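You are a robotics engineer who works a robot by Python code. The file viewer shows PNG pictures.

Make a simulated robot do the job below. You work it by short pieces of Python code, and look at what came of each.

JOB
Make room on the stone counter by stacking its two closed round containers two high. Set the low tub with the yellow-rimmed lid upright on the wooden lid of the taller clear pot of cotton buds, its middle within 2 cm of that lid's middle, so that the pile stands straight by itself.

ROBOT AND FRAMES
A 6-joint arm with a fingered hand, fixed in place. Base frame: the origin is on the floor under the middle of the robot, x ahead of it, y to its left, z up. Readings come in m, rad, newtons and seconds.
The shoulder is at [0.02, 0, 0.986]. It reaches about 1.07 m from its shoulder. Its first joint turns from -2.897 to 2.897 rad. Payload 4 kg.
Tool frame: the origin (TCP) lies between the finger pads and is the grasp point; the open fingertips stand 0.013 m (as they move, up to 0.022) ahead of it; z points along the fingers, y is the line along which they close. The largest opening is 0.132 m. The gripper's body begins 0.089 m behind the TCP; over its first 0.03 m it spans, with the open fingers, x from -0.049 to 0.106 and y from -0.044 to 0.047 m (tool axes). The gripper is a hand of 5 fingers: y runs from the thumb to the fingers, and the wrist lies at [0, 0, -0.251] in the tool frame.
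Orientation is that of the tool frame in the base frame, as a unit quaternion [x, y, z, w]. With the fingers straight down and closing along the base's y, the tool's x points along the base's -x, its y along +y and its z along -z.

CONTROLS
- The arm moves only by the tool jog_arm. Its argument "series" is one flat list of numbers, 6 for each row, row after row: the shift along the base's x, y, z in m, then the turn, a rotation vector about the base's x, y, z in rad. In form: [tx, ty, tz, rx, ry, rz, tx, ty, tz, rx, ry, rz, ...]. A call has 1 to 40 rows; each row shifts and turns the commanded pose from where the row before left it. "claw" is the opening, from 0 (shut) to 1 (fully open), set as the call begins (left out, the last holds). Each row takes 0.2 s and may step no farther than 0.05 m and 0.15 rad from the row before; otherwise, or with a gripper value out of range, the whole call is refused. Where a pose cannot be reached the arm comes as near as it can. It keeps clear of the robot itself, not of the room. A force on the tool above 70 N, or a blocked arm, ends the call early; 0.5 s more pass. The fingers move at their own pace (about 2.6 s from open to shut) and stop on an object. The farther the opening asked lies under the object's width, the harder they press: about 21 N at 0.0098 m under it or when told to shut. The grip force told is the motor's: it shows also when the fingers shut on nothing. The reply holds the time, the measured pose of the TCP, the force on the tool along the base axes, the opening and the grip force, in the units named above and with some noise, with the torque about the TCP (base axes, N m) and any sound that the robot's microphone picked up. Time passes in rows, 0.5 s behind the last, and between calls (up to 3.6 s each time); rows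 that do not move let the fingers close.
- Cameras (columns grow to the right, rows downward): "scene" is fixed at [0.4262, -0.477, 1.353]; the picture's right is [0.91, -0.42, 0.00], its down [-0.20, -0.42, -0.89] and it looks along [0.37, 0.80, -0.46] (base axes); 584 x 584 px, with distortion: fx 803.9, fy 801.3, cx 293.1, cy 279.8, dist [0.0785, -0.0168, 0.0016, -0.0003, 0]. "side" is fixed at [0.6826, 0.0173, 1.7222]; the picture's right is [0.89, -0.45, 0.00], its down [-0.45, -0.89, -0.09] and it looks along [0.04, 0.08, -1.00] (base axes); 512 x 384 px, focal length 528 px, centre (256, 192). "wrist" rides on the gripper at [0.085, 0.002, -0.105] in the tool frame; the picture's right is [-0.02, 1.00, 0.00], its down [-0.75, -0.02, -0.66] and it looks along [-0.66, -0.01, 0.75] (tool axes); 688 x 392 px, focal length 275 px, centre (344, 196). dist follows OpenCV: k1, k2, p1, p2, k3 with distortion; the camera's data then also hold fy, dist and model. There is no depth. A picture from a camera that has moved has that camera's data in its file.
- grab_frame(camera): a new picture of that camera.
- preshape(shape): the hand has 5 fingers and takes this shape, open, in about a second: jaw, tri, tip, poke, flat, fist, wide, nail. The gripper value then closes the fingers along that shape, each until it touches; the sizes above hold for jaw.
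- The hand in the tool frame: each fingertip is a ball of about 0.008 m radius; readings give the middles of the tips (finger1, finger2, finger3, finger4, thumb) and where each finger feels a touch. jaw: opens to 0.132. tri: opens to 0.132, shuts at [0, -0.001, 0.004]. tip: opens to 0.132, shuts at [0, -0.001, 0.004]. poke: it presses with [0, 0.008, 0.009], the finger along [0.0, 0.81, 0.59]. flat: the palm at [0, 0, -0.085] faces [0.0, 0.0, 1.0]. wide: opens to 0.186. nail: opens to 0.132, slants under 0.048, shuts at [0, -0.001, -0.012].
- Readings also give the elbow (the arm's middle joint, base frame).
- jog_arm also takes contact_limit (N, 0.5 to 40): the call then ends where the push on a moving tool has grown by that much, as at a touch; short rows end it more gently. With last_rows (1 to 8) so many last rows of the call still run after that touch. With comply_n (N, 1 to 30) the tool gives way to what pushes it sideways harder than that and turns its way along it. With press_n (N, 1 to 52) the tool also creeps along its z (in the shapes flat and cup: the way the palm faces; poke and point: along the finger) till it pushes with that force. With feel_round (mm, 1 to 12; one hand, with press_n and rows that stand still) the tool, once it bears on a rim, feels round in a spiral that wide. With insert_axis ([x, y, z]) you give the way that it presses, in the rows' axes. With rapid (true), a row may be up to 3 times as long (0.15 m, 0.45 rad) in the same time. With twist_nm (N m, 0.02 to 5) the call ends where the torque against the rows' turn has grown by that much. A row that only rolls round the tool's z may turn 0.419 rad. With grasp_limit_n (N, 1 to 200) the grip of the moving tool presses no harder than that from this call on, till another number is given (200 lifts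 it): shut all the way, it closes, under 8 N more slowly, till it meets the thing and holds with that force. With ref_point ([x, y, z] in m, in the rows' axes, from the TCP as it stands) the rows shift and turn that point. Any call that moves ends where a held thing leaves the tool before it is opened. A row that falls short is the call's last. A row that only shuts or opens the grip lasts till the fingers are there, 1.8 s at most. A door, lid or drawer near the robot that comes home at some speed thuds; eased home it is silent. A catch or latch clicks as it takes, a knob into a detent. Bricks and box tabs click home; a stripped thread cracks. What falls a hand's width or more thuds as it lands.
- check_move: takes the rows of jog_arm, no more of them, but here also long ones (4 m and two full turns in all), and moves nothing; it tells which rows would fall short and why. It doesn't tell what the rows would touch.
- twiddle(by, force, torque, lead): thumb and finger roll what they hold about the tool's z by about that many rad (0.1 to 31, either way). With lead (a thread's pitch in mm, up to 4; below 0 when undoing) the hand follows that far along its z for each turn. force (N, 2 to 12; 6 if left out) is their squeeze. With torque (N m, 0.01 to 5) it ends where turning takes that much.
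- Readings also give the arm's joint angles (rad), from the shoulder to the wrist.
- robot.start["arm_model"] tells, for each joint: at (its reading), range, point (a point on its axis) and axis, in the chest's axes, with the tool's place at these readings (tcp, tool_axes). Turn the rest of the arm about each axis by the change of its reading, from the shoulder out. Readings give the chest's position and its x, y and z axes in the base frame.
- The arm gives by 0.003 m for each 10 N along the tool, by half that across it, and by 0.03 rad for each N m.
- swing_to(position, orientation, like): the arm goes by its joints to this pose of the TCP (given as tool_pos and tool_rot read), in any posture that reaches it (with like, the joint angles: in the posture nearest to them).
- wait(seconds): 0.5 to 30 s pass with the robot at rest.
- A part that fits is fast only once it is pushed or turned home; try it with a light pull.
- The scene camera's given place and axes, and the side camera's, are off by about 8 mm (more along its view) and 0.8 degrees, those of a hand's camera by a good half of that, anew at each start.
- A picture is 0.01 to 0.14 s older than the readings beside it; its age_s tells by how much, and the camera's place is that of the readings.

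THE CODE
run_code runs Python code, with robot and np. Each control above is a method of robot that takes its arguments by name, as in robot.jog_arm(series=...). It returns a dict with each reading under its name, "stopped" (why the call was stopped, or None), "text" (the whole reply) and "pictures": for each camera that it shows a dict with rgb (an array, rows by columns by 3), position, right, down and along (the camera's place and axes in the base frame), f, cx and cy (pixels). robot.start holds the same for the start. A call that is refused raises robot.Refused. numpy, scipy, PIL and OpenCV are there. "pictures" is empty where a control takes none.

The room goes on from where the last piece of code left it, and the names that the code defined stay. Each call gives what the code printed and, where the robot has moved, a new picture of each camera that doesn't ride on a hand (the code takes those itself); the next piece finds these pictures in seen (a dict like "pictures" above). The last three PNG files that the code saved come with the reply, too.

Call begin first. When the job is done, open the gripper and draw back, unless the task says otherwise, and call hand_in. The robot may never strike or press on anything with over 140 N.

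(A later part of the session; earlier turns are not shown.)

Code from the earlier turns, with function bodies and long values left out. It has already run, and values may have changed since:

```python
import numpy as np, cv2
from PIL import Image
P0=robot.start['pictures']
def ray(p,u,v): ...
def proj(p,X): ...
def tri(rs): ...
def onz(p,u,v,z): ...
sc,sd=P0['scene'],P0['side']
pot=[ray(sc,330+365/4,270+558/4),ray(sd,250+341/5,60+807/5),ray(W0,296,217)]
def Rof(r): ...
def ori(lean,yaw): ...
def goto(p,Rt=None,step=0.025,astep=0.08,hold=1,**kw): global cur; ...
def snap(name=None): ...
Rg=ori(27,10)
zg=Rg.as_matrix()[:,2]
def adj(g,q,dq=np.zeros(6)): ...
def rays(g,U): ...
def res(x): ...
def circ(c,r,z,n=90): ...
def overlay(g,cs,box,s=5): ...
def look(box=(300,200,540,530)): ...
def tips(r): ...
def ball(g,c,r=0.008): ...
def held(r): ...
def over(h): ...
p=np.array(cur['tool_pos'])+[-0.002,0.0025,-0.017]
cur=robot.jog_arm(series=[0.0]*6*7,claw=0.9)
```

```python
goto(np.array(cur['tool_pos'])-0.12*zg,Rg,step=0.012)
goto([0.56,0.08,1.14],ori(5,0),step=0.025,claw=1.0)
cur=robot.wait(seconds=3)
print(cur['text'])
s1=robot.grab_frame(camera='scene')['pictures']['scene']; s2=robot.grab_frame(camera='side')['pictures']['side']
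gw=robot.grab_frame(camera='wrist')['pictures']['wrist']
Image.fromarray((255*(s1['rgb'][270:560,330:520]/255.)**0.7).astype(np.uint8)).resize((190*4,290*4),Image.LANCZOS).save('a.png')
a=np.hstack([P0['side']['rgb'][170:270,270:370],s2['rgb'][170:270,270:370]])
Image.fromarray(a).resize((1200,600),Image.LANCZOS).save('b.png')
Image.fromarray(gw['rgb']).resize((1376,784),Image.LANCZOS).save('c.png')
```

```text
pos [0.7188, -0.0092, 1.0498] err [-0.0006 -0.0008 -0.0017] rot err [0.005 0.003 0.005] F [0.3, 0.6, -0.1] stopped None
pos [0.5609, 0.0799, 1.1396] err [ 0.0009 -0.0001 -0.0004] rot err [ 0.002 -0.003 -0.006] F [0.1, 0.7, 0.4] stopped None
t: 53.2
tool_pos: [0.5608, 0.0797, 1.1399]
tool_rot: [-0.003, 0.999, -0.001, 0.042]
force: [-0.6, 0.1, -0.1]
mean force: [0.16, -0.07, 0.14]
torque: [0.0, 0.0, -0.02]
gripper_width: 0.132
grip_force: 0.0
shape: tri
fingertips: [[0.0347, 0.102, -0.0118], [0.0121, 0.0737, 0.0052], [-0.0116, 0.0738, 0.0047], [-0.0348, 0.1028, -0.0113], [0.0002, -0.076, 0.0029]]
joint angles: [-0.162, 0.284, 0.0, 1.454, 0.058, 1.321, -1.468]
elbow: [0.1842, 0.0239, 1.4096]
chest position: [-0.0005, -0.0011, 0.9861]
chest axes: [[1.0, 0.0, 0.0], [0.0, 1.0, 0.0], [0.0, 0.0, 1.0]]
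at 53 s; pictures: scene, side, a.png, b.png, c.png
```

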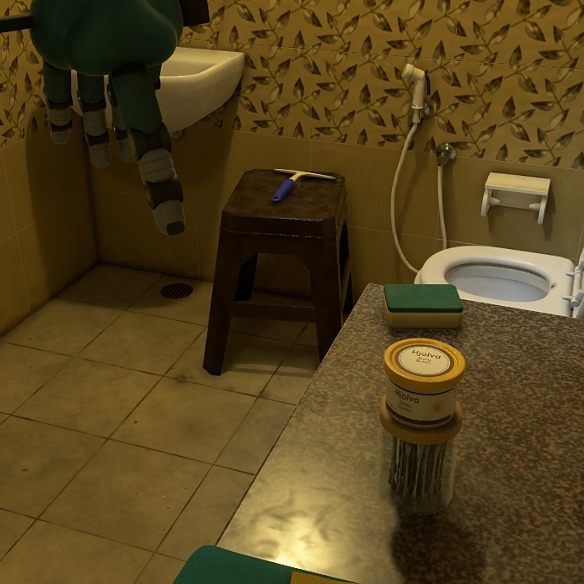

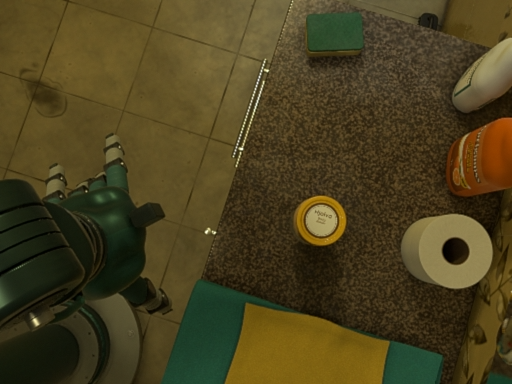

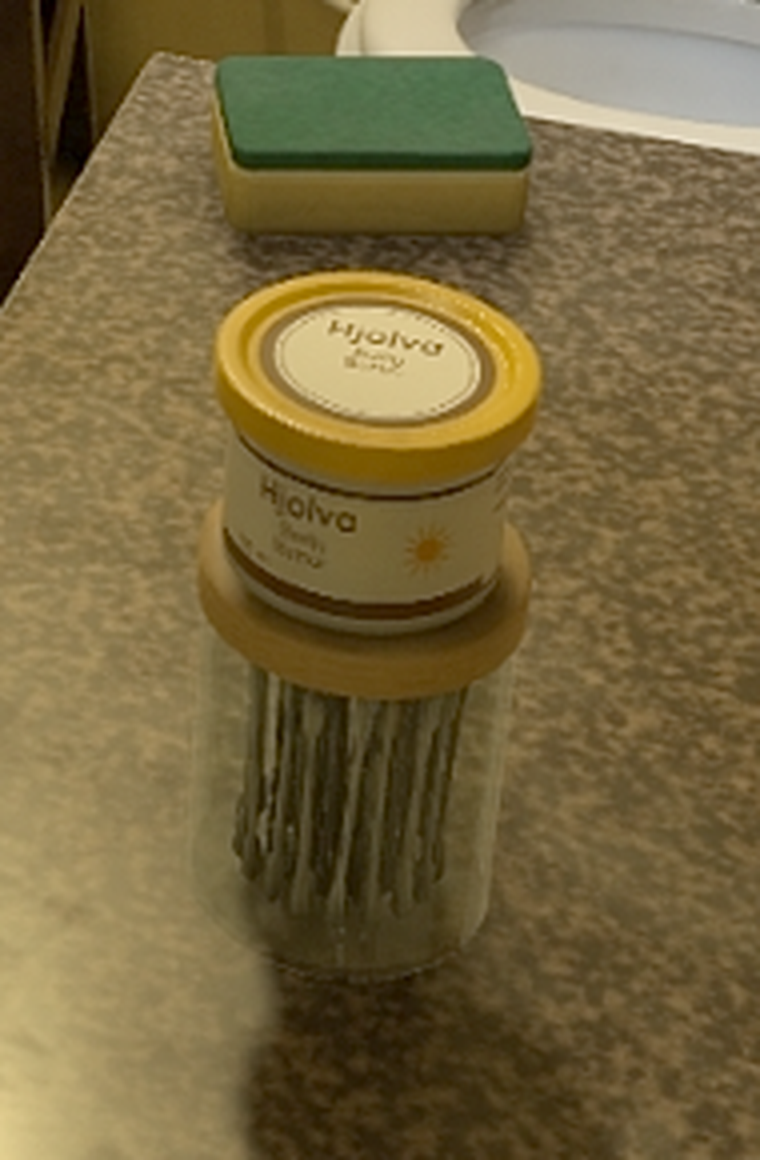

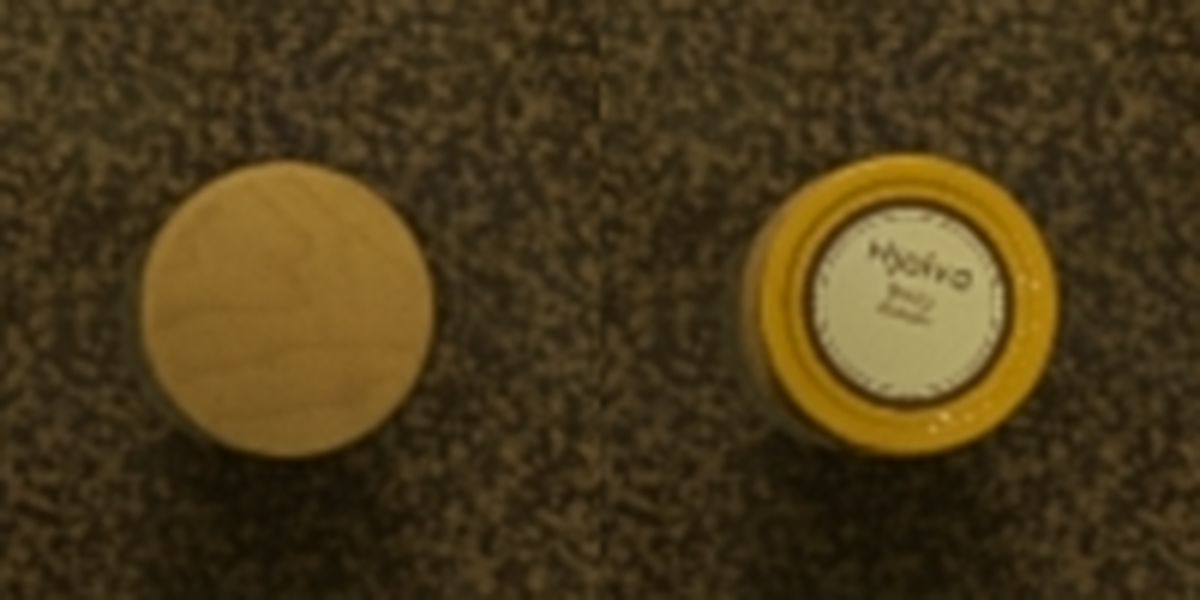

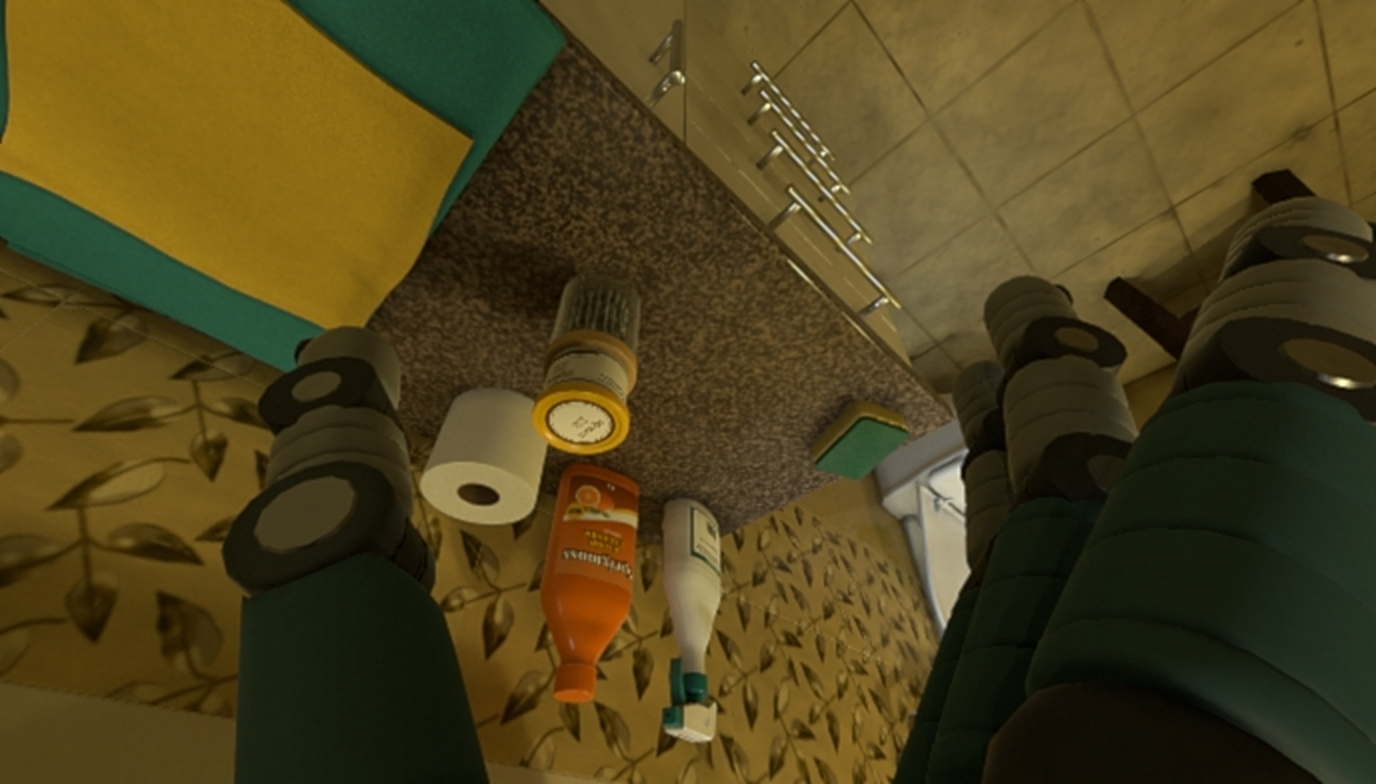

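```python
a=onz(sd,270+288/6,170+309/6,0.917); b=onz(sd,270+309/6,170+303/6,0.967)
print('offset mm',((b-a)[:2]*1000).round(1))
print(tri([ray(sc,330+378/4,270+358/4),ray(sd,270+309/6,170+303/6)])[0]-tri(pot[:2])[0])
```

```text
offset mm [-0.9  0.2]
[-0.00139061  0.00011446  0.05306623]
at 53 s; pictures: none, as the robot has not moved
```

Request:
hand_in()

```text
Handed in.
```

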